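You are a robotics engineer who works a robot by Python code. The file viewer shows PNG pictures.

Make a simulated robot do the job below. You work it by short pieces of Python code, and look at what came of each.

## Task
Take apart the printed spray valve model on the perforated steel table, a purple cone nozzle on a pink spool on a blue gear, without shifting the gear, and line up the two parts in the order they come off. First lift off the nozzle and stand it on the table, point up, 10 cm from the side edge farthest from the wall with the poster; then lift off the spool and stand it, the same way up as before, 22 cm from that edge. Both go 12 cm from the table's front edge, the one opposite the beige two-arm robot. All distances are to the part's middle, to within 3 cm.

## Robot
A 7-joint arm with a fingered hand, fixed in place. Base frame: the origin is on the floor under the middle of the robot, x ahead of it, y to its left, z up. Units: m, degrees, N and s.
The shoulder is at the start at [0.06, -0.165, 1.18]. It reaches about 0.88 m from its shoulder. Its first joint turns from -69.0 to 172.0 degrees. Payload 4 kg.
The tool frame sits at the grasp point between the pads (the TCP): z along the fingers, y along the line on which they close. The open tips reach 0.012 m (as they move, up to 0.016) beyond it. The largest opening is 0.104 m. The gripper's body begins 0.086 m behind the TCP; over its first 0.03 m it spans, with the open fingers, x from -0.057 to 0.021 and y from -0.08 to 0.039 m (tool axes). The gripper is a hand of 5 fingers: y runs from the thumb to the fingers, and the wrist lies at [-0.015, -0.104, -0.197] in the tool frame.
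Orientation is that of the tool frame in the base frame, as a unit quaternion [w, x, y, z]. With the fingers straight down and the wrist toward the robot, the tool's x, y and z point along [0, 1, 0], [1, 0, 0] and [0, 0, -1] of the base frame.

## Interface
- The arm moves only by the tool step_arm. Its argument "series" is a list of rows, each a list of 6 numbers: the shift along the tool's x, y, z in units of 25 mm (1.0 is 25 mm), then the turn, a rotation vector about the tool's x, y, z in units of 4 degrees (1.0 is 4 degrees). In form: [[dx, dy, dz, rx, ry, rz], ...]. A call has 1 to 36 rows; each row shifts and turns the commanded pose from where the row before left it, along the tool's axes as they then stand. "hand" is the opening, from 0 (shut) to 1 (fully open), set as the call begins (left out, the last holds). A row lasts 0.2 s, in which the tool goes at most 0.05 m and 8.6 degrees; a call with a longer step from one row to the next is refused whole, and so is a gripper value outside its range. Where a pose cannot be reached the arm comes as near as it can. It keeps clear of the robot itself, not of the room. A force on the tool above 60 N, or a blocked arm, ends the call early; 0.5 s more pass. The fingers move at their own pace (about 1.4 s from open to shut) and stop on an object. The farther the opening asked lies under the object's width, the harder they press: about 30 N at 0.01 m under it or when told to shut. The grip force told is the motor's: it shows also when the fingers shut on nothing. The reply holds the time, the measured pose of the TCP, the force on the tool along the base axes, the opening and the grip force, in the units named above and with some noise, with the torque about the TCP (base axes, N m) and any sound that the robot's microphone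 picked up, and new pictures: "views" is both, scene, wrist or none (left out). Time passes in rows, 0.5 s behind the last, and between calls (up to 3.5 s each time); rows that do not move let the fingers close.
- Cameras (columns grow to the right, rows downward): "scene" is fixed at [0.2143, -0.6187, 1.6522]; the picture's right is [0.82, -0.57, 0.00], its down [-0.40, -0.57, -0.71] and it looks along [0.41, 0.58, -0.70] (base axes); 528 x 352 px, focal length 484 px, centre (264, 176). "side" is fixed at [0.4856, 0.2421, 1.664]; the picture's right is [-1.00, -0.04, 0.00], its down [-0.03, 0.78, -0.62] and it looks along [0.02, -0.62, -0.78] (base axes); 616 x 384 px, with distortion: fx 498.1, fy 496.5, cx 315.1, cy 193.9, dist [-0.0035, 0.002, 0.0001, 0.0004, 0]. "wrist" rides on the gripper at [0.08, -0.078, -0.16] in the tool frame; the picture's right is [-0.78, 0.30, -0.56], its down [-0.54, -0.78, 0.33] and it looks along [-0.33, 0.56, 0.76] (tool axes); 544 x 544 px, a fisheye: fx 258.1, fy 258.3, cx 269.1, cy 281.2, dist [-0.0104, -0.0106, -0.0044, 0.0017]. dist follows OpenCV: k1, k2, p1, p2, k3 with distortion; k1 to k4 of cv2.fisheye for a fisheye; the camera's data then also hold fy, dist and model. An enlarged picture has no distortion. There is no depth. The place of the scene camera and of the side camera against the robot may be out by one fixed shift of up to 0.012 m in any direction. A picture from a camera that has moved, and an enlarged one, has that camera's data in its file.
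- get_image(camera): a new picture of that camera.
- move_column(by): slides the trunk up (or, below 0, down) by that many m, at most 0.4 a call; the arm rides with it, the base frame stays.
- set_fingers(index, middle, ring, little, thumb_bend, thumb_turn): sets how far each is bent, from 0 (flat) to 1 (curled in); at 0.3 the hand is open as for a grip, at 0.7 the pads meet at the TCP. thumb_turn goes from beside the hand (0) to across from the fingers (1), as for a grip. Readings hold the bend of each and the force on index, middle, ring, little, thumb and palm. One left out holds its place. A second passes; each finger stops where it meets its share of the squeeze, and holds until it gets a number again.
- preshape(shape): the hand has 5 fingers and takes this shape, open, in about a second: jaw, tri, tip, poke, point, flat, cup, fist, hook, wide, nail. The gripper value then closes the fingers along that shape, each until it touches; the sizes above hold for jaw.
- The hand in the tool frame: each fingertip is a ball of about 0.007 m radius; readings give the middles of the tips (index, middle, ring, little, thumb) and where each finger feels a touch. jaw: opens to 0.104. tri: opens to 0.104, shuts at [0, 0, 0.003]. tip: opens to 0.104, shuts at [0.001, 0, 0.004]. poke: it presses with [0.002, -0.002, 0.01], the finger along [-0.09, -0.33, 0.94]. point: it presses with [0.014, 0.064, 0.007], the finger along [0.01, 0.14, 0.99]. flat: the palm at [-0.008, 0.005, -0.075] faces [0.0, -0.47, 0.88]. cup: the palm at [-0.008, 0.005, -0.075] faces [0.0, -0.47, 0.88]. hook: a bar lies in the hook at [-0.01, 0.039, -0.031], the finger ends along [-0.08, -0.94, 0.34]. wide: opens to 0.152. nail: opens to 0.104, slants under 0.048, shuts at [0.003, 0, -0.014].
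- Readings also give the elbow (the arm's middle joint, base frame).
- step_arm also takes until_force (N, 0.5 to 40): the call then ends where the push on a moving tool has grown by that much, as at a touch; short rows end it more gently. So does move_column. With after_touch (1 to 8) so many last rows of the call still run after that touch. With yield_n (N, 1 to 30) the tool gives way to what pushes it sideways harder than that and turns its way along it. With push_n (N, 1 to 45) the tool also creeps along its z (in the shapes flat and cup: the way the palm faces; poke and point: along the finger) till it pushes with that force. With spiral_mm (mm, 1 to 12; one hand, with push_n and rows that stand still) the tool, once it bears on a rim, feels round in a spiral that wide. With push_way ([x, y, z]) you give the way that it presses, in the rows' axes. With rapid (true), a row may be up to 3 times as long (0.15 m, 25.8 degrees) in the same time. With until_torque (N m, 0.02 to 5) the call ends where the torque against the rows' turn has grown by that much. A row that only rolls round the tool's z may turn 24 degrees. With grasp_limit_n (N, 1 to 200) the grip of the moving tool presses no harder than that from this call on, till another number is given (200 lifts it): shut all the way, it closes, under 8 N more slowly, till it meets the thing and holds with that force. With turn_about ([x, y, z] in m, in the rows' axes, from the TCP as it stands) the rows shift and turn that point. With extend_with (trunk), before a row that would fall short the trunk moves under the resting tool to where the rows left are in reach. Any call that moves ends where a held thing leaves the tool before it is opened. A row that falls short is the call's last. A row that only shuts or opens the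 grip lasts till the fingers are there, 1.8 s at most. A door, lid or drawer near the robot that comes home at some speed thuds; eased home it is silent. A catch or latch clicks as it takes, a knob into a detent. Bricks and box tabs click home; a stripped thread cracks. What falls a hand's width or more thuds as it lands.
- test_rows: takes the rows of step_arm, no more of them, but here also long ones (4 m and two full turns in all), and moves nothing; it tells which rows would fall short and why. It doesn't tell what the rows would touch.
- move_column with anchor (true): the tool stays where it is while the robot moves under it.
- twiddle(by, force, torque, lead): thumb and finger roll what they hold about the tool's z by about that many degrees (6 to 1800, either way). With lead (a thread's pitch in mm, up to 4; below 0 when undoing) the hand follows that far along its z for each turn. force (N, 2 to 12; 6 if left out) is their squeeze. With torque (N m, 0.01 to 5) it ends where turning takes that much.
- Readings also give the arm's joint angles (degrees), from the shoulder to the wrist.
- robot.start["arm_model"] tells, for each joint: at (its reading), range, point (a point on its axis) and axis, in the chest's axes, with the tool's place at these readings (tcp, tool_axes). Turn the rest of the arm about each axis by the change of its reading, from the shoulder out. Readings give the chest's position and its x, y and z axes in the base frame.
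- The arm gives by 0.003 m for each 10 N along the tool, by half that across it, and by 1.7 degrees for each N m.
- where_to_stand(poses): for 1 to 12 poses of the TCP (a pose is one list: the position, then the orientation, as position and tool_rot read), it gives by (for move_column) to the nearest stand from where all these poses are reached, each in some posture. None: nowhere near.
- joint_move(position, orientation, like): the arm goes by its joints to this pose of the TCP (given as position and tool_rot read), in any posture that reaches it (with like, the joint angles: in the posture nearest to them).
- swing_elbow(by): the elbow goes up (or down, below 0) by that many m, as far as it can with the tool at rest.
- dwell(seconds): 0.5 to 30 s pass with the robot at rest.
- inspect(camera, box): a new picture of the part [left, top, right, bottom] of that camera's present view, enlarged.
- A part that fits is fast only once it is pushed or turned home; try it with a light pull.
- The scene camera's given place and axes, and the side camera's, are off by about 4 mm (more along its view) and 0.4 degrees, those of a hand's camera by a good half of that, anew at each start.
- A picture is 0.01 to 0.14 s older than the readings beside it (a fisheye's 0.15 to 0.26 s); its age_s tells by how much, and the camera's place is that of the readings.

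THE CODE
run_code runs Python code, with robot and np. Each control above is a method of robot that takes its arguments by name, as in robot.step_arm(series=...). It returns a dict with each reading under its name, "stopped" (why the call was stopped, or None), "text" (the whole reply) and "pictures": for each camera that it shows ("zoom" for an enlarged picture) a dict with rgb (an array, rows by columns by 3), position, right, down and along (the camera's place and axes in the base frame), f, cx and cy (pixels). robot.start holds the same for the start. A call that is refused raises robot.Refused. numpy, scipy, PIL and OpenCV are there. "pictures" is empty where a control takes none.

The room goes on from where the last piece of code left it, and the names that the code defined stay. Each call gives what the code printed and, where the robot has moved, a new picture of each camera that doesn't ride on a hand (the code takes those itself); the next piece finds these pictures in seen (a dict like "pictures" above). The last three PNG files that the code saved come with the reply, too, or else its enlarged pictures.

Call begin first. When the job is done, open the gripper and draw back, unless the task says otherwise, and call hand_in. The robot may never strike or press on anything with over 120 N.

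Request:
begin()

```text
The code runs in /workdir/runs/start0.
t: 0.0
position: [0.3024, -0.4243, 1.1915]
tool_rot: [0.0, 0.707, 0.708, 0.0]
ft_force: [-0.1, -0.9, 1.0]
moment: [-0.01, 0.0, -0.01]
gripper_width: 0.1036
grasp_force: 0.0
shape: jaw
bend: [0.3, 0.3, 0.3, 0.3, 0.3, 0.97]
finger forces: [0.0, 0.0, 0.0, 0.0, 0.0, 0.0]
fingertips: [[0.0055, 0.0588, 0.0037], [-0.0112, 0.0597, 0.0041], [-0.0282, 0.059, 0.0004], [-0.0431, 0.0567, -0.0186], [-0.0001, -0.0588, 0.0015]]
joint angles: [67.2, 123.1, -36.9, 119.3, 114.0, -75.0, 7.2]
elbow: [-0.0959, -0.4565, 1.2621]
trunk travel left (down, up): [-0.675, 0.235]
chest position: [-0.0, -0.0052, 1.181]
chest axes: [[1.0, -0.0002, 0.0], [0.0002, 1.0, 0.0039], [0.0, -0.0039, 1.0]]
at 0 s; pictures: scene, side
```

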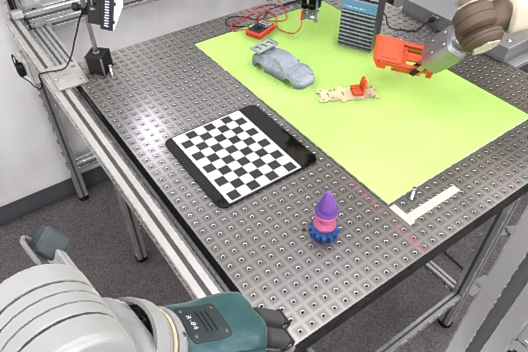

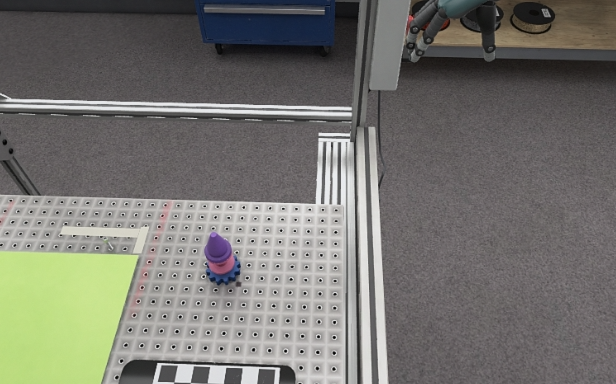

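```python
import numpy as np, cv2
from PIL import Image
print(robot.start.keys())
print(robot.start['text'])
print(robot.start['arm_model'])
for k,v in robot.start['pictures'].items():
    print(k,{a:b for a,b in v.items() if a!='rgb'})
def save(p,name,s=1):
    im=Image.fromarray(p['rgb'] if isinstance(p,dict) else p)
    if s!=1: im=im.resize((int(im.width*s),int(im.height*s)),Image.LANCZOS)
    im.save(name)
w=robot.get_image(camera='wrist')
print(w['text'])
save(w['pictures']['wrist'],'w.png',2)
z1=robot.inspect(camera='scene',box=[280,175,370,260])
z2=robot.inspect(camera='side',box=[175,215,270,300])
save(z1['pictures']['zoom'],'z1.png');save(z2['pictures']['zoom'],'z2.png')
print({a:b for a,b in z1['pictures']['zoom'].items() if a!='rgb'},z1['pictures']['zoom']['rgb'].shape)
```

```text
dict_keys(['stopped', 'text', 't', 'position', 'tool_rot', 'ft_force', 'moment', 'gripper_width', 'grasp_force', 'shape', 'bend', 'finger forces', 'fingertips', 'joint angles', 'elbow', 'trunk travel left (down, up)', 'chest position', 'chest axes', 'pictures', 'arm_model'])
t: 0.0
position: [0.3024, -0.4243, 1.1915]
tool_rot: [0.0, 0.707, 0.708, 0.0]
ft_force: [-0.1, -0.9, 1.0]
moment: [-0.01, 0.0, -0.01]
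gripper_width: 0.1036
grasp_force: 0.0
shape: jaw
bend: [0.3, 0.3, 0.3, 0.3, 0.3, 0.97]
finger forces: [0.0, 0.0, 0.0, 0.0, 0.0, 0.0]
fingertips: [[0.0055, 0.0588, 0.0037], [-0.0112, 0.0597, 0.0041], [-0.0282, 0.059, 0.0004], [-0.0431, 0.0567, -0.0186], [-0.0001, -0.0588, 0.0015]]
joint angles: [67.2, 123.1, -36.9, 119.3, 114.0, -75.0, 7.2]
elbow: [-0.0959, -0.4565, 1.2621]
trunk travel left (down, up): [-0.675, 0.235]
chest position: [-0.0, -0.0052, 1.181]
chest axes: [[1.0, -0.0002, 0.0], [0.0002, 1.0, 0.0039], [0.0, -0.0039, 1.0]]
{'at': [67.2, 123.09, -36.93, 119.28, 114.03, -74.97, 7.23], 'range': [[-66.0, 170.0], [-23.0, 147.0], [-147.0, 147.0], [2.0, 144.0], [-164.0, 164.0], [-115.0, 115.0], [-172.0, 172.0]], 'point': [[0.06, -0.0904, 0.0003], [0.06, -0.1604, 0.0005], [0.0087, -0.2458, 0.0225], [-0.0956, -0.4515, 0.0845], [-0.0025, -0.4565, 0.1313], [0.1979, -0.4293, 0.2115], [0.231, -0.4296, 0.1676]], 'axis': [[0.0, -1.0, 0.0039], [-0.3876, -0.0036, -0.9218], [-0.5033, -0.837, 0.2149], [-0.3845, 0.4396, 0.8117], [0.9211, 0.125, 0.3686], [0.1012, -0.9914, 0.0832], [0.6019, -0.0055, -0.7986]], 'slides': [False, False, False, False, False, False, False], 'tcp': [0.3024, -0.4157, 0.0141], 'tool_axes': [[-0.0008, 1.0, -0.0075], [1.0, 0.0008, 0.0001], [0.0001, -0.0075, -1.0]]}
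scene {'position': array([ 0.2143, -0.6187,  1.6522]), 'right': array([ 0.8192, -0.5735,  0.    ]), 'down': array([-0.4015, -0.5735, -0.7141]), 'along': array([ 0.4095,  0.585 , -0.7001]), 'f': 483.6, 'cx': 264.0, 'cy': 176.0, 'age_s': 0.114}
wrist {'position': array([ 0.2255, -0.3462,  1.3516]), 'right': array([ 0.2973, -0.7766,  0.5555]), 'down': array([-0.7764, -0.5353, -0.3328]), 'along': array([ 0.5558, -0.3323, -0.7621]), 'f': 258.1, 'cx': 269.1, 'cy': 281.2, 'fy': 258.3, 'dist': array([-0.0104, -0.0106, -0.0044,  0.0017]), 'model': 'fisheye', 'age_s': 0.185}
side {'position': array([0.4856, 0.2421, 1.664 ]), 'right': array([-0.9993, -0.037 ,  0.    ]), 'down': array([-0.029 ,  0.7842, -0.6199]), 'along': array([ 0.0229, -0.6195, -0.7847]), 'f': 498.1, 'cx': 315.1, 'cy': 193.9, 'fy': 496.5, 'dist': array([-0.0035,  0.002 ,  0.0001,  0.0004,  0.    ]), 'model': 'radial', 'age_s': 0.122}
taken
{'position': array([ 0.2143, -0.6187,  1.6522]), 'right': array([ 0.8192, -0.5735,  0.    ]), 'down': array([-0.4015, -0.5735, -0.7141]), 'along': array([ 0.4095,  0.585 , -0.7001]), 'f': 2002.5, 'cx': 11.4, 'cy': 4.1, 'age_s': 0.114} (352, 528, 3)
at 0 s; pictures: w.png, z1.png, z2.png
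```

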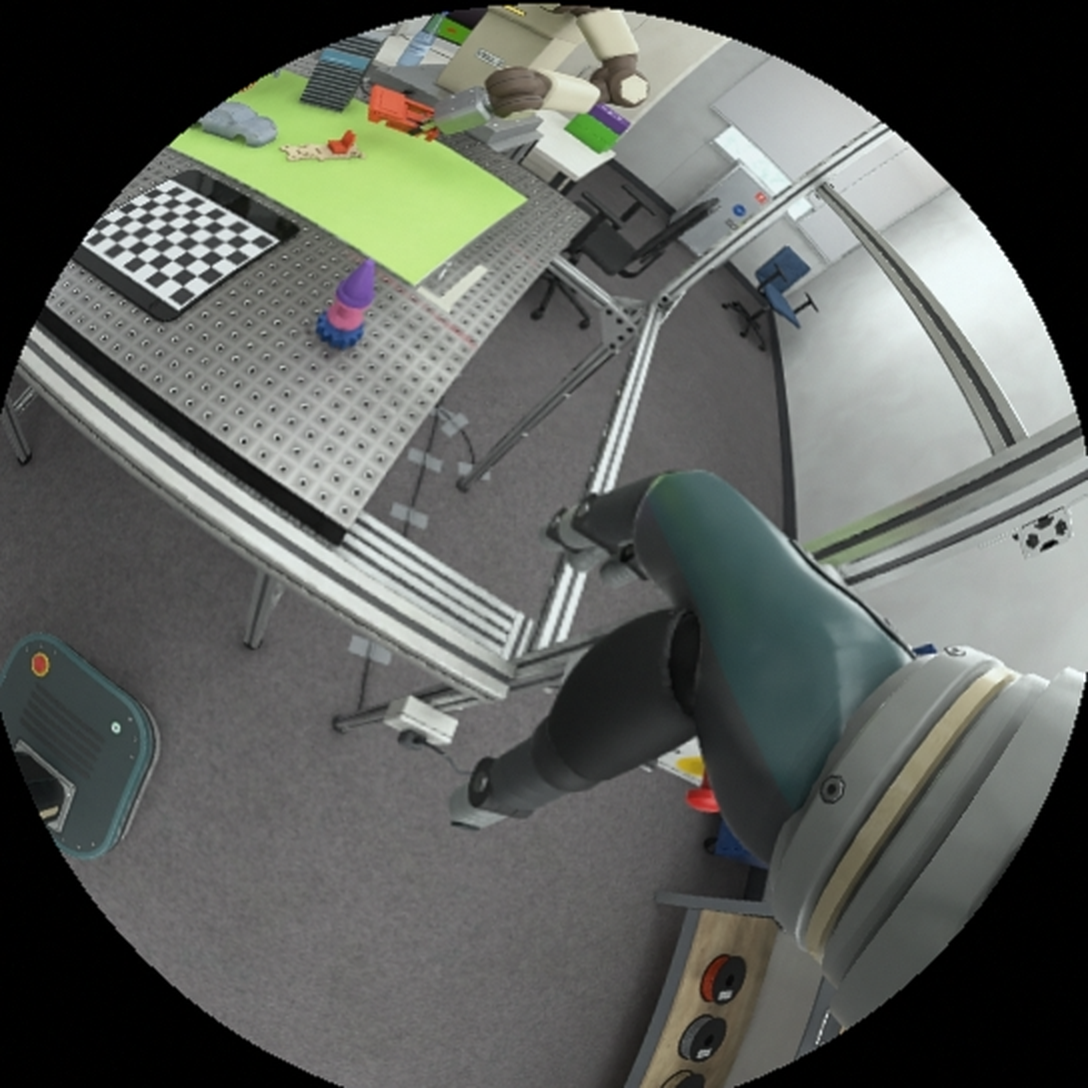

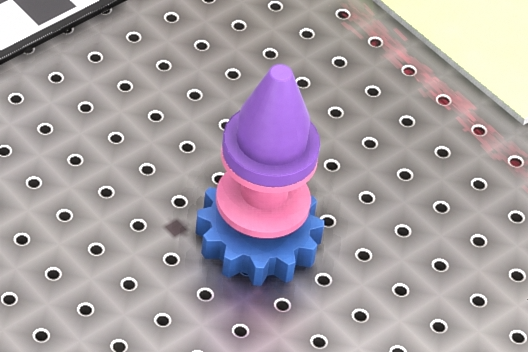

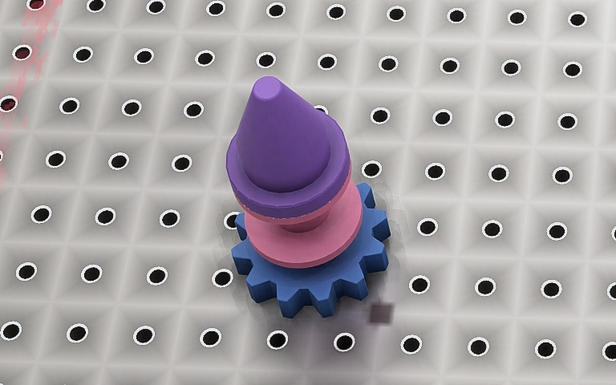

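```python
from scipy.spatial.transform import Rotation as Rot
def ray(p,u,v):
    fx=p['f'];fy=p.get('fy',fx)
    m=p.get('model')
    K=np.array([[fx,0,p['cx']],[0,fy,p['cy']],[0,0,1.]])
    pt=np.array([[[u,v]]],float)
    if m=='fisheye':
        xd=(u-p['cx'])/fx; yd=(v-p['cy'])/fy; td=np.hypot(xd,yd); k=p['dist']; t=td
        for i in range(30):
            t=td/(1+k[0]*t**2+k[1]*t**4+k[2]*t**6+k[3]*t**8)
        d=np.array([np.sin(t)*xd/max(td,1e-9),np.sin(t)*yd/max(td,1e-9),np.cos(t)])
    elif m=='radial':
        x,y=cv2.undistortPoints(pt,K,np.array(p['dist']))[0,0]; d=np.array([x,y,1])
    else:
        d=np.array([(u-p['cx'])/fx,(v-p['cy'])/fy,1])
    d=d[0]*np.array(p['right'])+d[1]*np.array(p['down'])+d[2]*np.array(p['along'])
    return np.array(p['position']),d/np.linalg.norm(d)
def proj(p,X):
    X=np.atleast_2d(X)-p['position']
    c=np.stack([X@p['right'],X@p['down'],X@p['along']],1)
    fx=p['f'];fy=p.get('fy',fx);m=p.get('model')
    if m=='fisheye':
        r=np.hypot(c[:,0],c[:,1]);t=np.arctan2(r,c[:,2]);k=p['dist']
        td=t*(1+k[0]*t**2+k[1]*t**4+k[2]*t**6+k[3]*t**8)
        return np.stack([p['cx']+fx*td*c[:,0]/r,p['cy']+fy*td*c[:,1]/r],1)
    if m=='radial':
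        K=np.array([[fx,0,p['cx']],[0,fy,p['cy']],[0,0,1.]])
        return cv2.projectPoints(c,np.zeros(3),np.zeros(3),K,np.array(p['dist']))[0][:,0]
    return np.stack([p['cx']+fx*c[:,0]/c[:,2],p['cy']+fy*c[:,1]/c[:,2]],1)
def tri(*rays):
    A=np.zeros((3,3));b=np.zeros(3)
    for o,d in rays:
        M=np.eye(3)-np.outer(d,d);A+=M;b+=M@o
    X=np.linalg.solve(A,b)
    return X,[float(np.linalg.norm(np.cross(X-o,d))) for o,d in rays]
def onz(p,u,v,z):
    o,d=ray(p,u,v);return o+d*(z-o[2])/d[2]
np.set_printoptions(precision=4,suppress=True)
Z1=z1['pictures']['zoom'];Z2=z2['pictures']['zoom'];W0=w['pictures']['wrist']
S0=robot.start['pictures']['scene'];D0=robot.start['pictures']['side']
print('tip',tri(ray(Z1,280,72),ray(Z2,267,88)),tri(ray(Z1,280,72),ray(Z2,267,88),ray(W0,370/2,262/2)))
print('mark',tri(ray(Z1,176,228),ray(Z2,381,313)))
print('corner',tri(ray(S0,296,343),ray(D0,343,205),ray(W0,347/2,530/2)))
print('mat corner',tri(ray(S0,388,204),ray(D0,139,254),ray(W0,416/2,285/2)))
save(S0,'s.png',2.5);save(D0,'d.png',2)
z=robot.inspect(camera='wrist',box=[260,10,460,210]);save(z['pictures']['zoom'],'z.png',1.5)
```

```text
tip (array([ 0.6615, -0.1862,  1.0112]), [0.0003783044238650886, 0.0003783044238650826]) (array([ 0.6626, -0.1889,  1.013 ]), [0.002386028562433181, 0.0036669735115319193, 0.005777250115298278])
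mark (array([ 0.6319, -0.1604,  0.8977]), [0.0002707587670277817, 0.0002707587670279575])
corner (array([ 0.4613, -0.3413,  0.8988]), [0.011141246110531742, 0.008847106936879299, 0.0036438082063111627])
mat corner (array([ 0.8166, -0.2131,  0.9062]), [0.002744057552332291, 0.003998405192448298, 0.006485023702160742])
at 0 s; pictures: s.png, d.png, z.png
```

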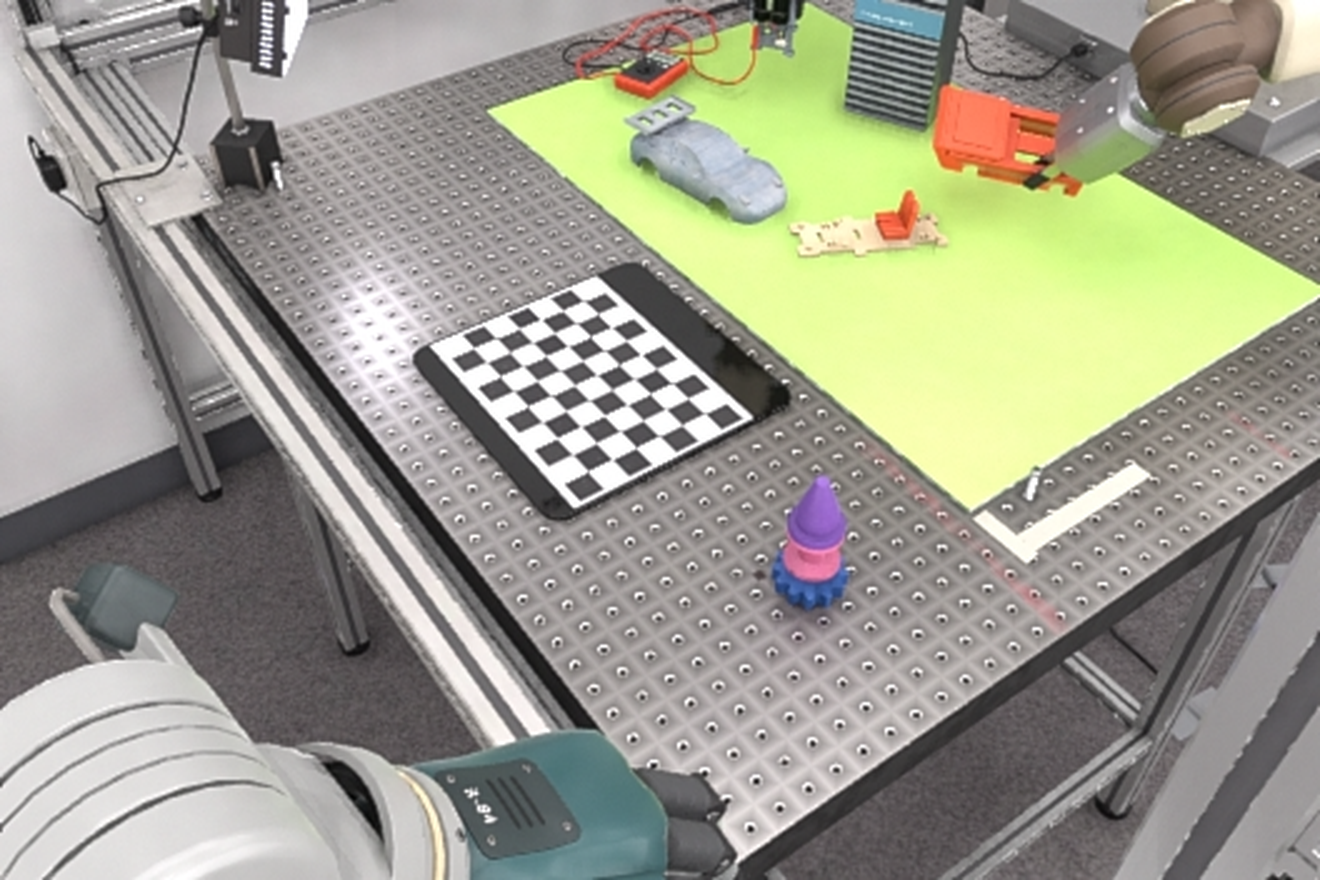

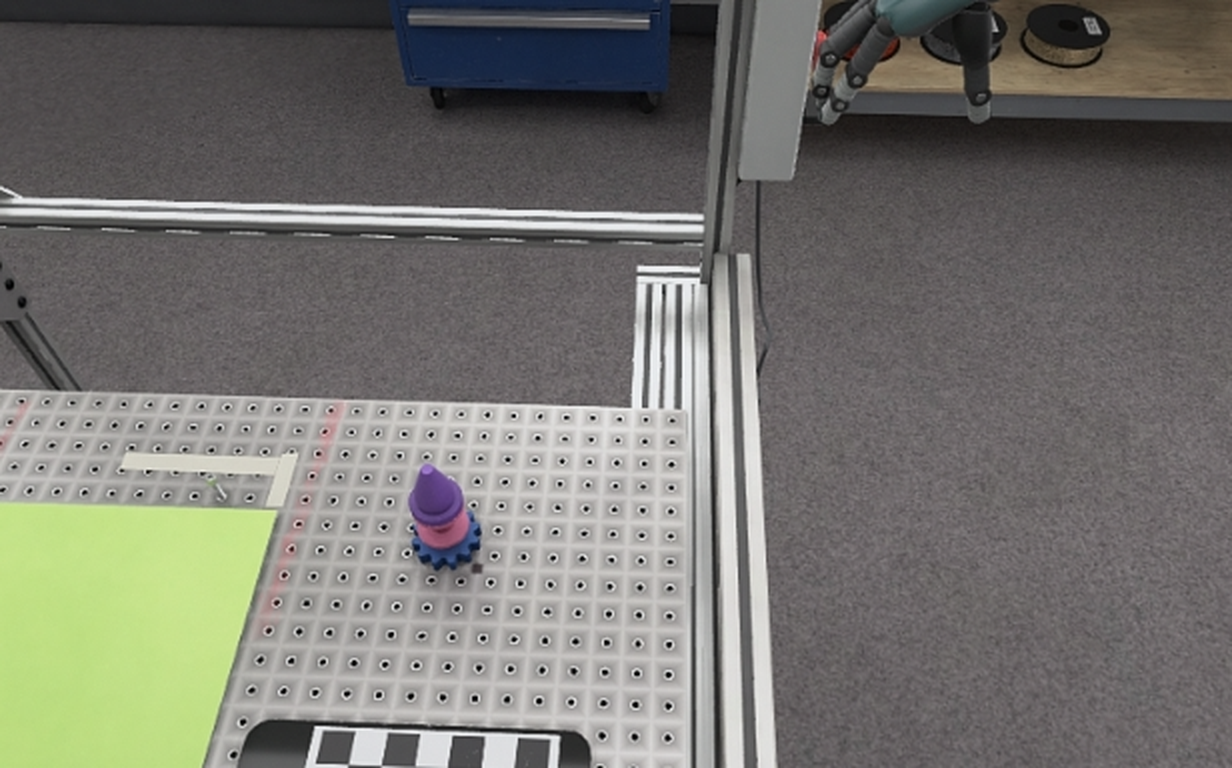

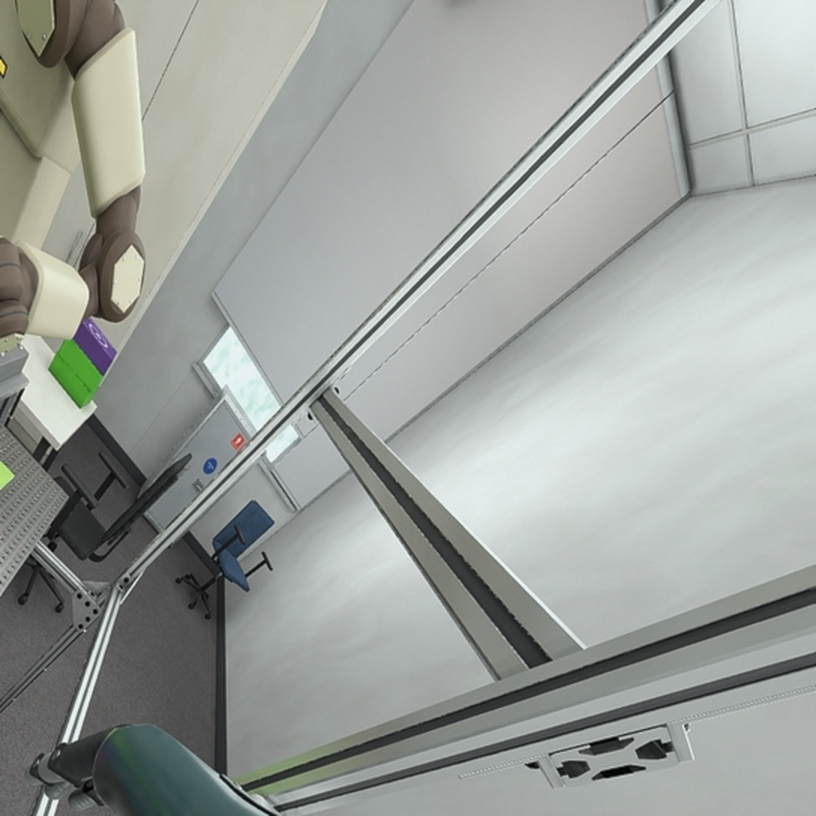

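```python
for n,(u,v) in dict(corner=(687/2,410/2),side_far=(0,389/2),front_near=(688/2,760/2),post=(715/2,270/2),rail=(750/2,255/2),rail2=(775/2,760/2),chk=(590/2,745/2),chk2=(240/2,745/2)).items():
    print(n,onz(D0,u,v,0.9))
print('scene: far corner',onz(S0,195/2.5,155/2.5,.9),onz(S0,600/2.5,35/2.5,.9),'front',onz(S0,590/2.5,715/2.5,.9),onz(S0,205/2.5,215/2.5,.9),'side',onz(S0,745/2.5,860/2.5,.9),onz(S0,1315/2.5,465/2.5,.9))
last=robot.start
def Rof(r):
    q=r['tool_rot'];return Rot.from_quat([q[1],q[2],q[3],q[0]])
def qof(R):
    q=R.as_quat();return [float(q[3]),float(q[0]),float(q[1]),float(q[2])]
def rows_to(p0,R0,p1,R1,step=0.025,rstep=5,n=None):
    p0=np.array(p0,float);p1=np.array(p1,float)
    rv=(R0.inv()*R1).as_rotvec()
    if n is None: n=max(1,int(np.ceil(max(np.linalg.norm(p1-p0)/step,np.degrees(np.linalg.norm(rv))/rstep))))
    rows=[];R=R0
    for i in range(n):
        d=R.inv().apply((p1-p0)/n)/0.025
        rows.append([float(x) for x in list(d)+list(np.degrees(rv/n)/4)])
        R=R*Rot.from_rotvec(rv/n)
    return rows
def brief(r):
    print('t',r['t'],'pos',r['position'],'q',r['tool_rot'],'F',r['ft_force'],'w',r['gripper_width'],'g',r['grasp_force'],'ff',r['finger forces'],'stopped',r['stopped'],'\n  J',r['joint angles'],'elbow',r['elbow'])
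    for l in r['text'].split('\n'):
        if not any(l.startswith(k) for k in ['t:','position','tool_rot','ft_force','moment','gripper_width','grasp_force','shape','bend','finger forces','fingertips','joint angles','elbow','trunk','chest']): print('  >>',l)
def go(p1,R1=None,step=0.025,rstep=5,**kw):
    global last
    R0=Rof(last)
    if R1 is None:R1=R0
    rows=rows_to(last['position'],R0,p1,R1,step,rstep)
    for i in range(0,len(rows),36):
        last=robot.step_arm(series=rows[i:i+36],**kw)
        if last['stopped']:break
    brief(last);return last
def test(p1,R1):
    r=robot.test_rows(series=rows_to(last['position'],Rof(last),p1,R1,0.05,8)[:36]);print(r['text'])
Rdown=Rot.from_matrix(np.array([[0,1,0],[1,0,0],[0,0,-1]]).T)
def ori(yaw=0,pitch=0,roll=0):
    # yaw about base z; pitch: fingers swing forward (toward tool y side); roll about heading
    return Rot.from_euler('z',yaw,degrees=True)*Rot.from_euler('x',roll,degrees=True)*Rot.from_euler('y',-pitch,degrees=True)*Rdown
test([0.33,-0.2,1.25],ori(0))
test([0.36,-0.08,1.25],ori(70,30))
```

```text
corner [ 0.4524 -0.3358  0.9   ]
side_far [ 1.1239 -0.3368  0.9   ]
front_near [ 0.4511 -0.004   0.9   ]
post [ 0.4225 -0.5268  0.9   ]
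rail [ 0.3839 -0.5513  0.9   ]
rail2 [ 0.3855 -0.0064  0.9   ]
chk [ 0.5257 -0.0125  0.9   ]
chk2 [ 0.7921 -0.0024  0.9   ]
scene: far corner [0.4817 0.7121 0.9   ] [1.0358 0.6961 0.9   ] front [ 0.4504 -0.1933  0.9   ] [0.4476 0.5849 0.9   ] side [ 0.4742 -0.3447  0.9   ] [ 1.1034 -0.3426  0.9   ]
every row is in reach
fingertips at the last pose, as now bent (base frame): [[0.388, -0.193, 1.247], [0.389, -0.21, 1.246], [0.389, -0.227, 1.25], [0.387, -0.242, 1.269], [0.271, -0.199, 1.248]]
every row is in reach
fingertips at the last pose, as now bent (base frame): [[0.372, -0.029, 1.276], [0.389, -0.033, 1.276], [0.404, -0.041, 1.279], [0.414, -0.057, 1.295], [0.343, -0.126, 1.219]]
at 0 s; pictures: scene, side
```

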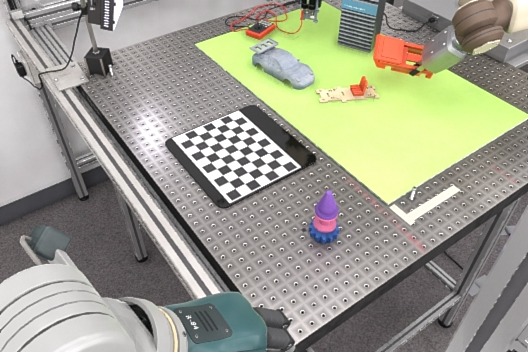

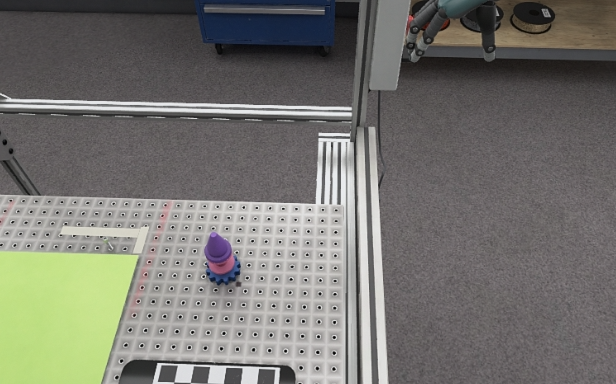

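```python
go([0.33,-0.22,1.24],ori(0))
go([0.42,-0.05,1.27],ori(70,45))
w=robot.get_image(camera='wrist');W1=w['pictures']['wrist'];print(W1['along'],W1['position']);save(W1,'w.png',2)
```

```text
t 2.2 pos [0.3334, -0.2179, 1.243] q [0.0, 0.707, 0.707, -0.002] F [-0.2, 0.0, -0.3] w 0.1036 g 0.1 ff [0.0, 0.0, 0.1, 0.1, 0.1, 0.1] stopped None 
  J [26.6, 129.0, 17.2, 129.9, 122.8, -69.4, 43.2] elbow [-0.0219, -0.4273, 1.3834]
  >> joints allow a turn about the tool's z of: [100.0, -160.0]
t 6.9 pos [0.4175, -0.0509, 1.267] q [0.069, 0.163, 0.909, 0.378] F [0.0, 0.0, -0.7] w 0.1035 g 0.1 ff [0.1, 0.0, 0.0, 0.1, 0.0, 0.0] stopped None 
  J [-39.8, 107.7, 64.1, 124.4, 160.6, -26.1, -46.0] elbow [0.1433, -0.4825, 1.2644]
  >> joints allow a turn about the tool's z of: [60.0, -30.0]
[ 0.637   0.7581 -0.1398] [ 0.2838 -0.1818  1.3237]
at 7 s; pictures: scene, side, w.png
```

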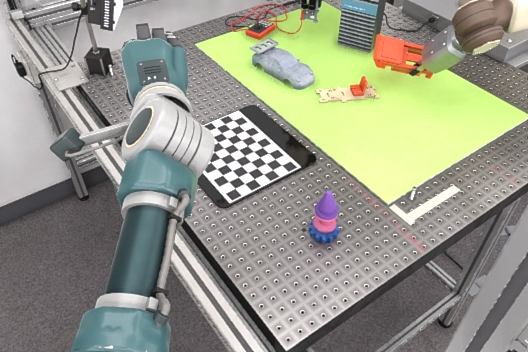

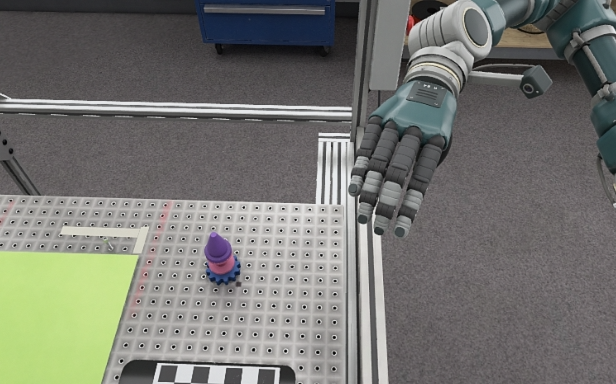

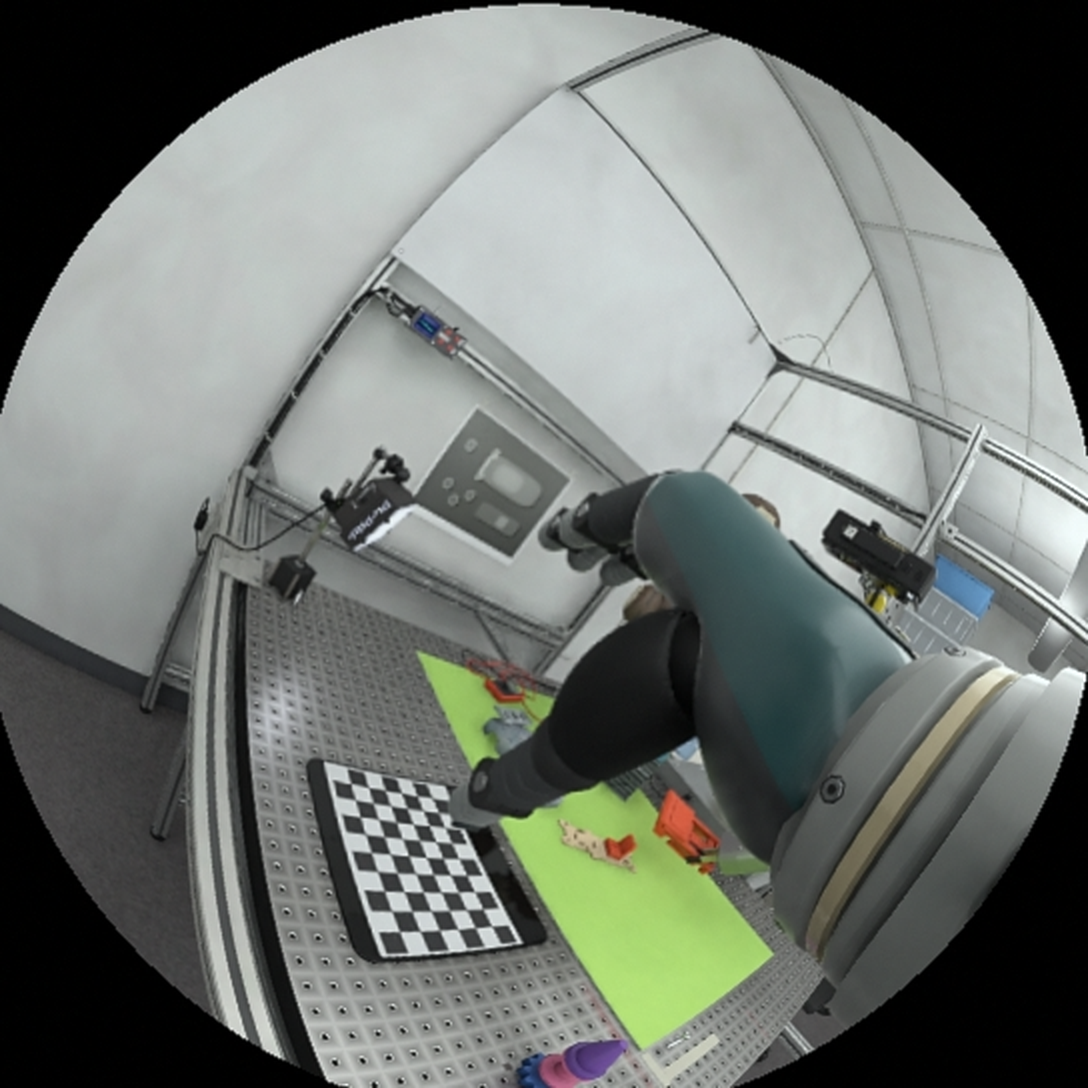

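```python
go([0.45,-0.19,1.2],ori(20,10))
go([0.55,-0.21,1.08],ori(10,10))
w=robot.get_image(camera='wrist');W2=w['pictures']['wrist'];save(W2,'w.png',2)
c=proj(W2,[0.6615,-0.186,0.95])[0];print(c)
z=robot.inspect(camera='wrist',box=[int(c[0]-55),int(c[1]-55),int(c[0]+55),int(c[1]+55)]);ZW2=z['pictures']['zoom'];save(ZW2,'z.png',2)
print({a:b for a,b in ZW2.items() if a!='rgb'})
```

```text
t 10.6 pos [0.4504, -0.1909, 1.2004] q [0.048, 0.568, 0.819, 0.071] F [0.0, 0.0, -0.6] w 0.1035 g 0.1 ff [0.0, 0.0, 0.0, 0.0, 0.1, 0.1] stopped None 
  J [-8.5, 114.4, 37.2, 125.1, 102.1, -55.4, 32.8] elbow [0.0986, -0.4694, 1.3297]
  >> joints allow a turn about the tool's z of: [140.0, -180.0]
t 12.4 pos [0.5485, -0.2096, 1.0812] q [0.059, 0.642, 0.762, 0.068] F [0.3, 0.5, 0.1] w 0.1035 g 0.2 ff [0.0, 0.0, 0.1, 0.0, 0.1, 0.1] stopped None 
  J [-30.4, 123.9, 31.1, 118.9, 73.3, -38.5, 57.8] elbow [0.176, -0.4421, 1.3441]
  >> joints allow a turn about the tool's z of: [130.0, -190.0]
[221.5949 290.7193]
{'position': array([ 0.4333, -0.1496,  1.2246]), 'right': array([ 0.3194, -0.7321,  0.6017]), 'down': array([-0.605 , -0.6463, -0.465 ]), 'along': array([ 0.7293, -0.2155, -0.6493]), 'f': 1182.3, 'cx': 511.8, 'cy': 226.9, 'age_s': 0.176}
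at 12 s; pictures: scene, side, w.png, z.png
```

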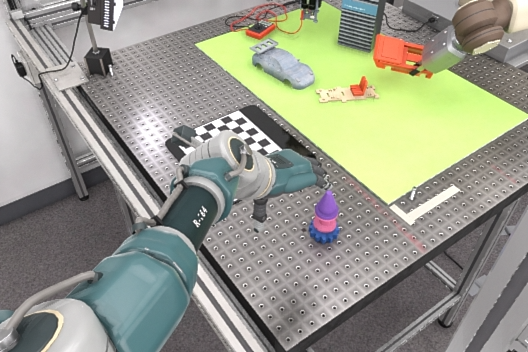

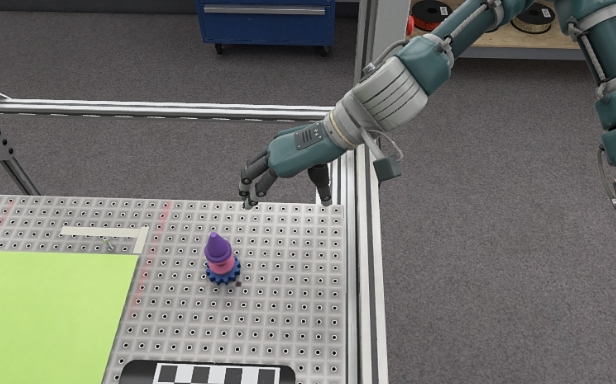

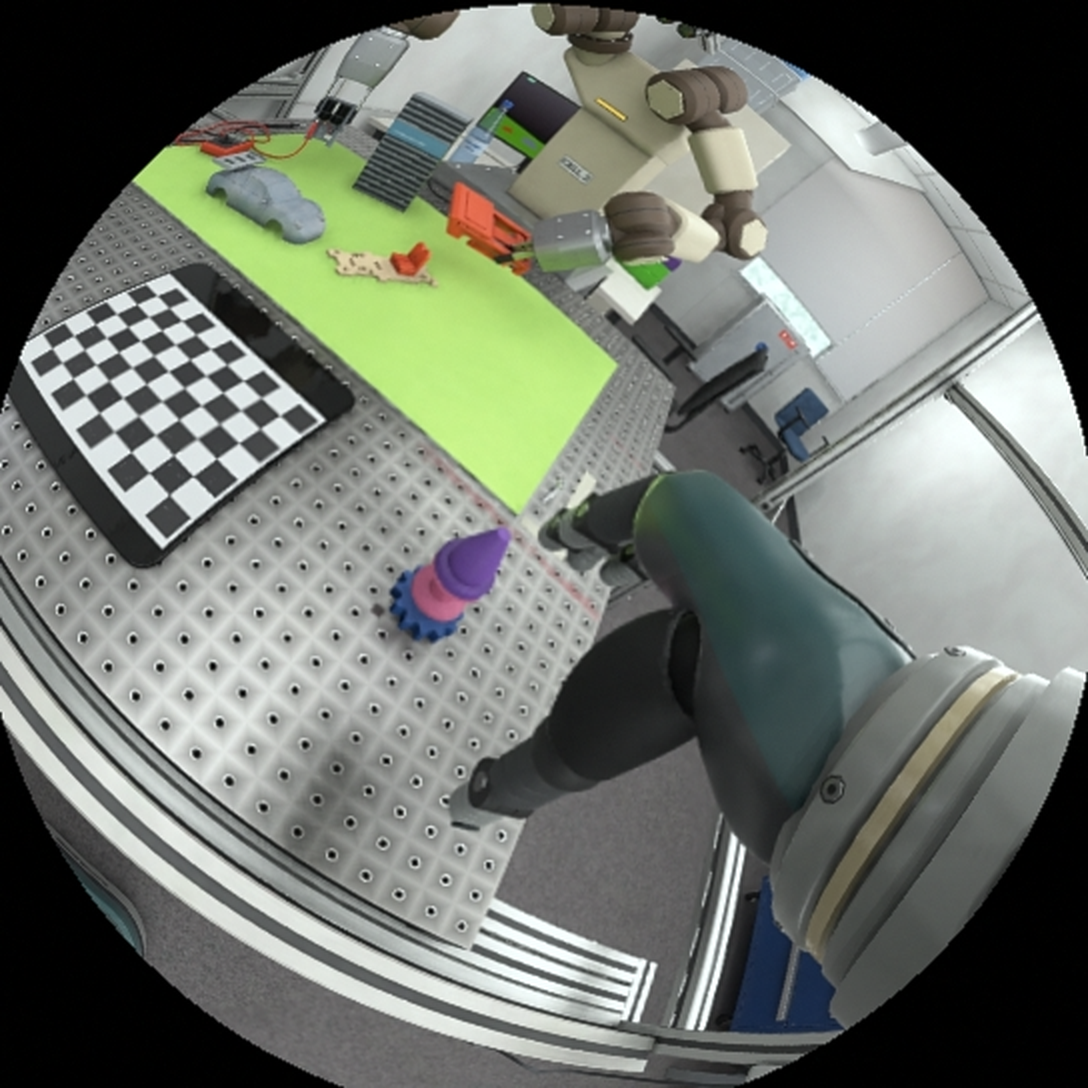

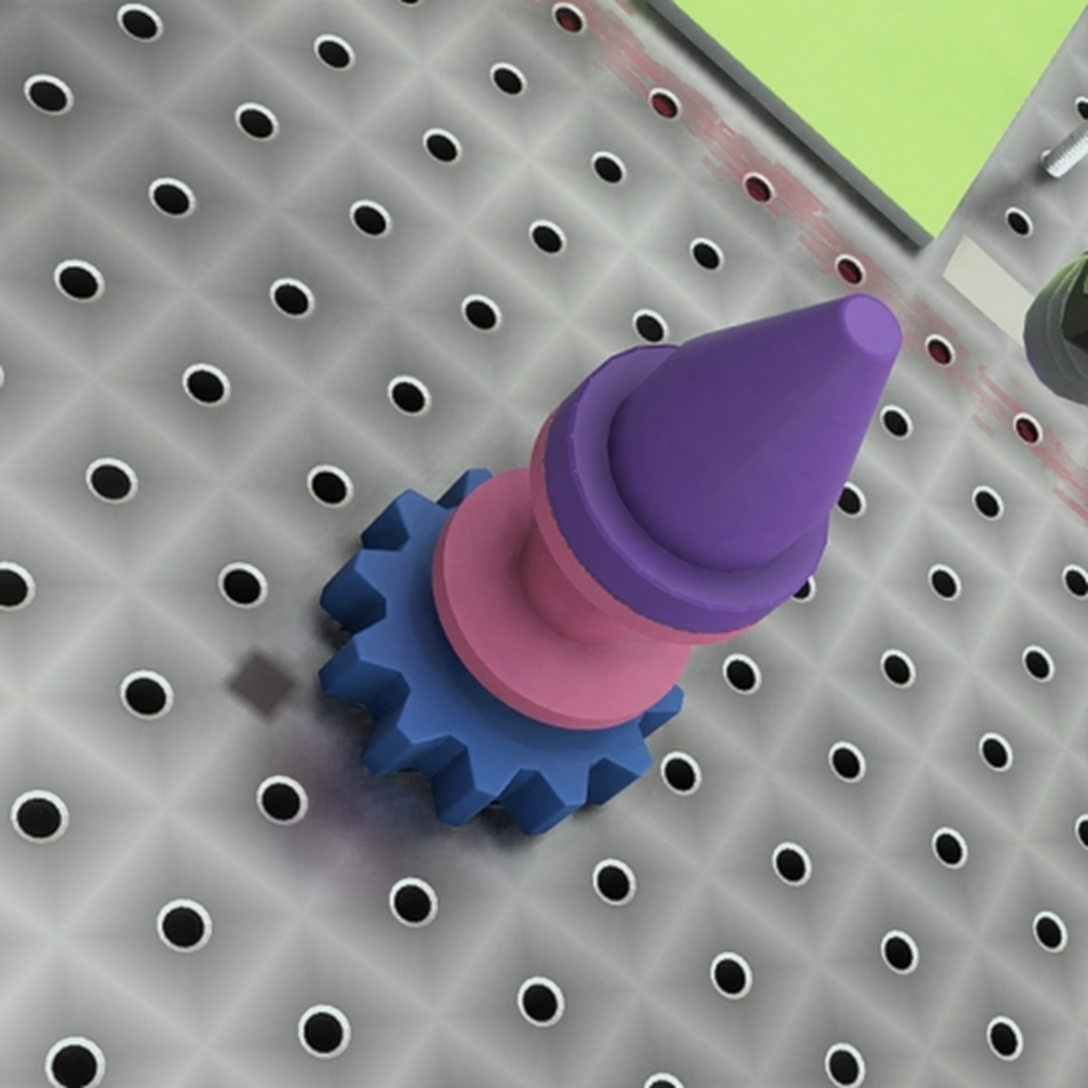

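```python
print(tri(ray(Z1,280,72),ray(Z2,267,88),ray(ZW2,872/2,326/2)), onz(ZW2,872/2,326/2,1.011), onz(ZW2,261/2,685/2,.9))
test([0.55,-0.22,1.01],ori(10,40))
go([0.55,-0.22,1.01],ori(10,40))
def wz(X,h=55,name='z.png',s=2):
    w=robot.get_image(camera='wrist');W=w['pictures']['wrist']
    c=proj(W,X)[0]
    z=robot.inspect(camera='wrist',box=[int(c[0]-h),int(c[1]-h),int(c[0]+h),int(c[1]+h)]);Z=z['pictures']['zoom'];save(Z,name,s)
    return W,Z
W3,ZW3=wz([0.6615,-0.186,0.955],65)
print(W3['position'])
```

```text
(array([ 0.6616, -0.1881,  1.015 ]), [0.001920458806591858, 0.0039380451384798745, 0.005189454582511887]) [ 0.6723 -0.1927  1.011 ] [ 0.6404 -0.1652  0.9   ]
every row is in reach
fingertips at the last pose, as now bent (base frame): [[0.596, -0.207, 1.044], [0.601, -0.223, 1.044], [0.601, -0.24, 1.047], [0.59, -0.258, 1.06], [0.508, -0.228, 0.97]]
t 14.1 pos [0.5512, -0.2189, 1.0093] q [0.22, 0.603, 0.72, 0.262] F [0.2, 0.0, -0.1] w 0.1035 g 0.0 ff [0.0, 0.1, 0.0, 0.0, 0.0, 0.1] stopped None 
  J [-61.7, 104.9, 39.4, 129.4, -14.9, -41.9, 108.8] elbow [0.1549, -0.4887, 1.2181]
  >> joints allow a turn about the tool's z of: [90.0, -310.0]
[ 0.3773 -0.1693  1.0824]
at 14 s; pictures: scene, side, z.png
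```

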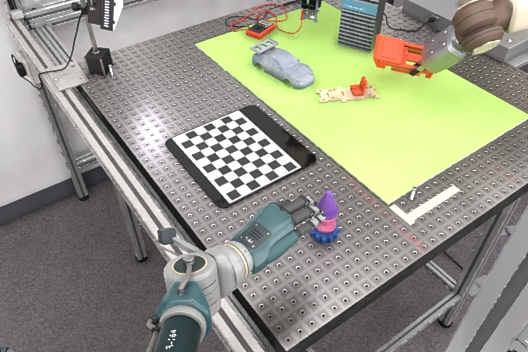

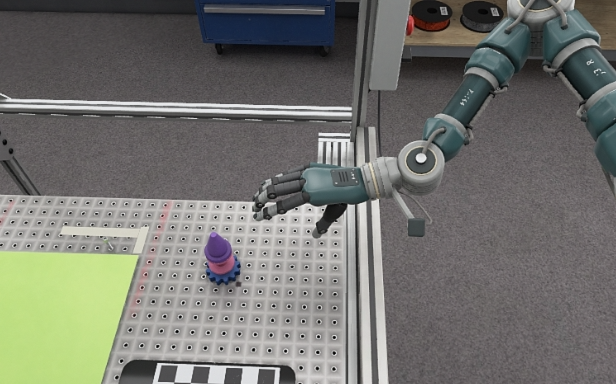

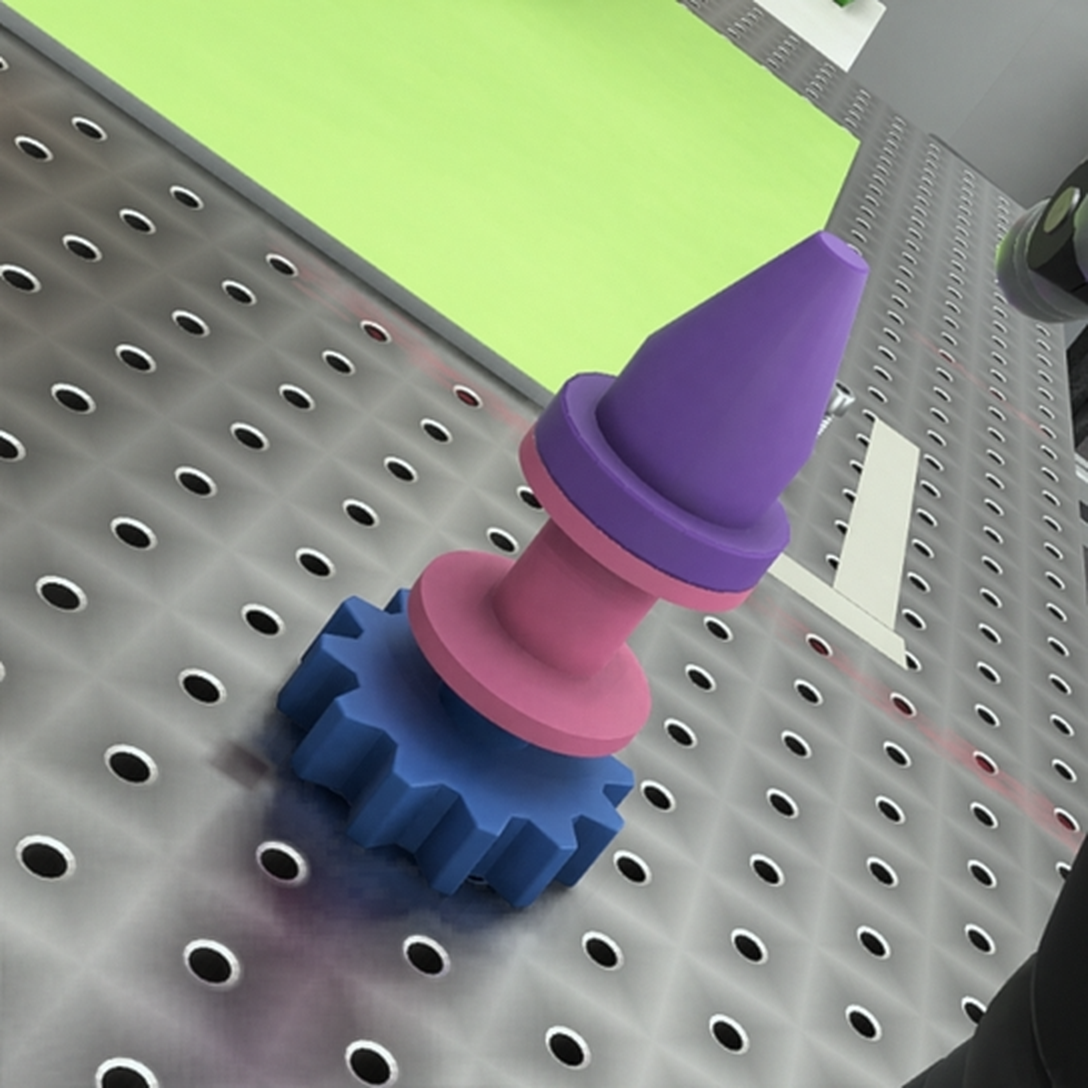

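```python
go([0.57,-0.22,1.10],ori(10,20))
test([0.64,-0.2,1.10],ori(65,20))
go([0.64,-0.2,1.10],ori(65,20))
W4,ZW4=wz([0.6615,-0.186,0.955],65)
print(W4['position'])
```

```text
t 15.7 pos [0.5725, -0.2195, 1.1011] q [0.112, 0.634, 0.754, 0.132] F [-0.2, -0.4, 0.3] w 0.1035 g 0.1 ff [0.0, 0.1, 0.0, 0.0, 0.1, 0.0] stopped None 
  J [-24.5, 128.1, 19.4, 119.4, 53.2, -26.5, 77.5] elbow [0.1658, -0.4271, 1.3755]
  >> joints allow a turn about the tool's z of: [130.0, -360.0]
every row is in reach
fingertips at the last pose, as now bent (base frame): [[0.656, -0.15, 1.116], [0.672, -0.156, 1.115], [0.687, -0.164, 1.119], [0.697, -0.178, 1.136], [0.615, -0.252, 1.077]]
t 18.5 pos [0.6364, -0.2013, 1.0978] q [0.036, 0.213, 0.961, 0.173] F [0.4, -0.5, 0.2] w 0.1035 g 0.0 ff [0.1, 0.0, 0.0, 0.0, 0.1, 0.0] stopped None 
  J [-47.9, 141.6, 21.7, 72.4, 18.8, 54.0, 87.2] elbow [0.2764, -0.3705, 1.3492]
  >> joints allow a turn about the tool's z of: [50.0, -40.0]
[ 0.5114 -0.2866  1.2215]
at 19 s; pictures: scene, side, z.png
```

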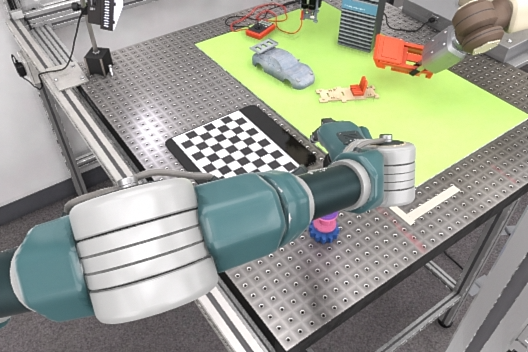

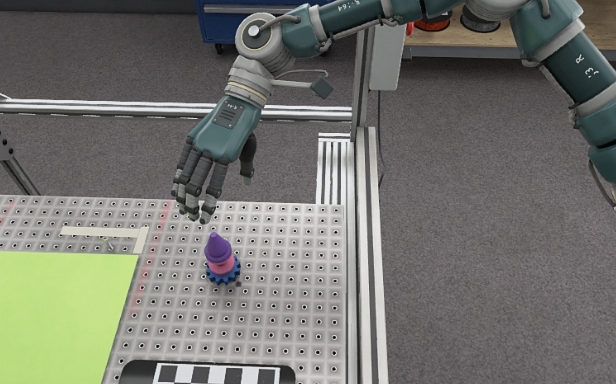

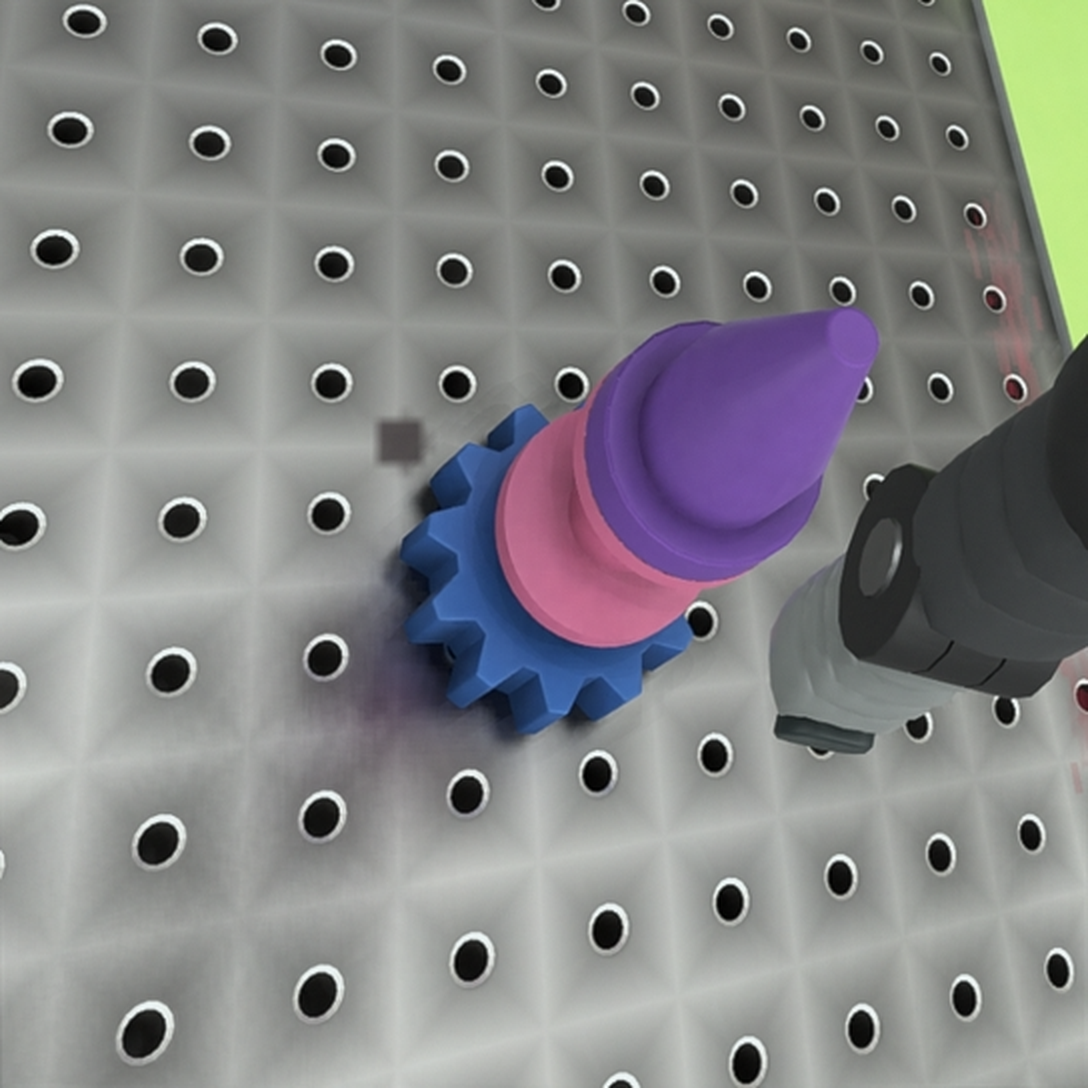

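```python
tipr=[ray(ZW2,872/2,326/2),ray(ZW3,844/2,251/2),ray(ZW4,853/2,337/2)]
mk=[ray(ZW2,261/2,685/2),ray(ZW3,243/2,765/2),ray(ZW4,400/2,441/2)]
print('tip',tri(*tipr),'\nmark',tri(*mk))
print('tip all',tri(*tipr,ray(Z1,280,72),ray(Z2,267,88)))
from scipy.optimize import least_squares
# fit a hand-camera mount correction using tip, mark
views=[ZW2,ZW3,ZW4]
def corr(p,x):
    B=np.stack([p['right'],p['down'],p['along']],1)
    q=dict(p);B2=B@Rot.from_rotvec(x[:3]).as_matrix()
    q['right'],q['down'],q['along']=B2.T;q['position']=p['position']+B@x[3:6];return q
obs_tip=np.array([[872,326],[844,251],[853,337]])/2;obs_mk=np.array([[261,685],[243,765],[400,441]])/2
def corrF(p,x,sh):
    q=corr(p,x);q['position']=q['position']+sh;return q
def res(x):
    r=[]
    for p,a,b in zip(views,obs_tip,obs_mk):
        q=corr(p,x[:6]);r+=list((proj(q,x[6:9])[0]-a)/2)+list((proj(q,x[9:12])[0]-b)/2)
    r+=list(x[:3]/np.radians(0.25))+list(x[3:6]/0.002)
    for p,a,b,xx in [(Z1,(280,72),(176,228),x[12:18]),(Z2,(267,88),(381,313),x[18:24])]:
        q=corrF(p,xx,x[24:27]);r+=list((proj(q,x[6:9])[0]-a)/1)+list((proj(q,x[9:12])[0]-b)/1)
        r+=list(xx[:3]/np.radians(0.3))+list(xx[3:6]/0.003)
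    r+=list(x[24:27]/0.006)
    return r
x0=np.zeros(27);x0[6:9]=[.66,-.19,1.01];x0[9:12]=[.635,-.162,.9]
s=least_squares(res,x0);X=s.x;print('cost',s.cost,'cam',np.degrees(X[:3]),X[3:6],'tip',X[6:9],'mark',X[9:12],'shift',X[24:27])
print(np.array(res(X))[:12])
```

```text
tip (array([ 0.6696, -0.1916,  1.0134]), [0.0005958911946856407, 0.0007559254203132159, 0.0001879659187467148]) 
mark (array([ 0.6404, -0.165 ,  0.8998]), [0.00021382565150842998, 0.00015029146889871233, 8.520163417633483e-05])
tip all (array([ 0.6636, -0.1897,  1.0145]), [0.0036034167786677014, 0.0007182636150732411, 0.005317159846856566, 0.003949003427551869, 0.005576219833887443])
cost 2.8294714042143956 cam [ 0.02   -0.0613 -0.1218] [ 0.0002 -0.0005  0.0003] tip [ 0.6697 -0.191   1.0137] mark [ 0.6403 -0.1649  0.9004] shift [ 0.0057 -0.0033  0.0021]
[-0.9063 -0.7544 -0.1567  0.2495  0.8108  0.6227  0.3645  0.053   0.1442
 -0.3666 -0.1112  0.2617]
at 19 s; pictures: none, as the robot has not moved
```

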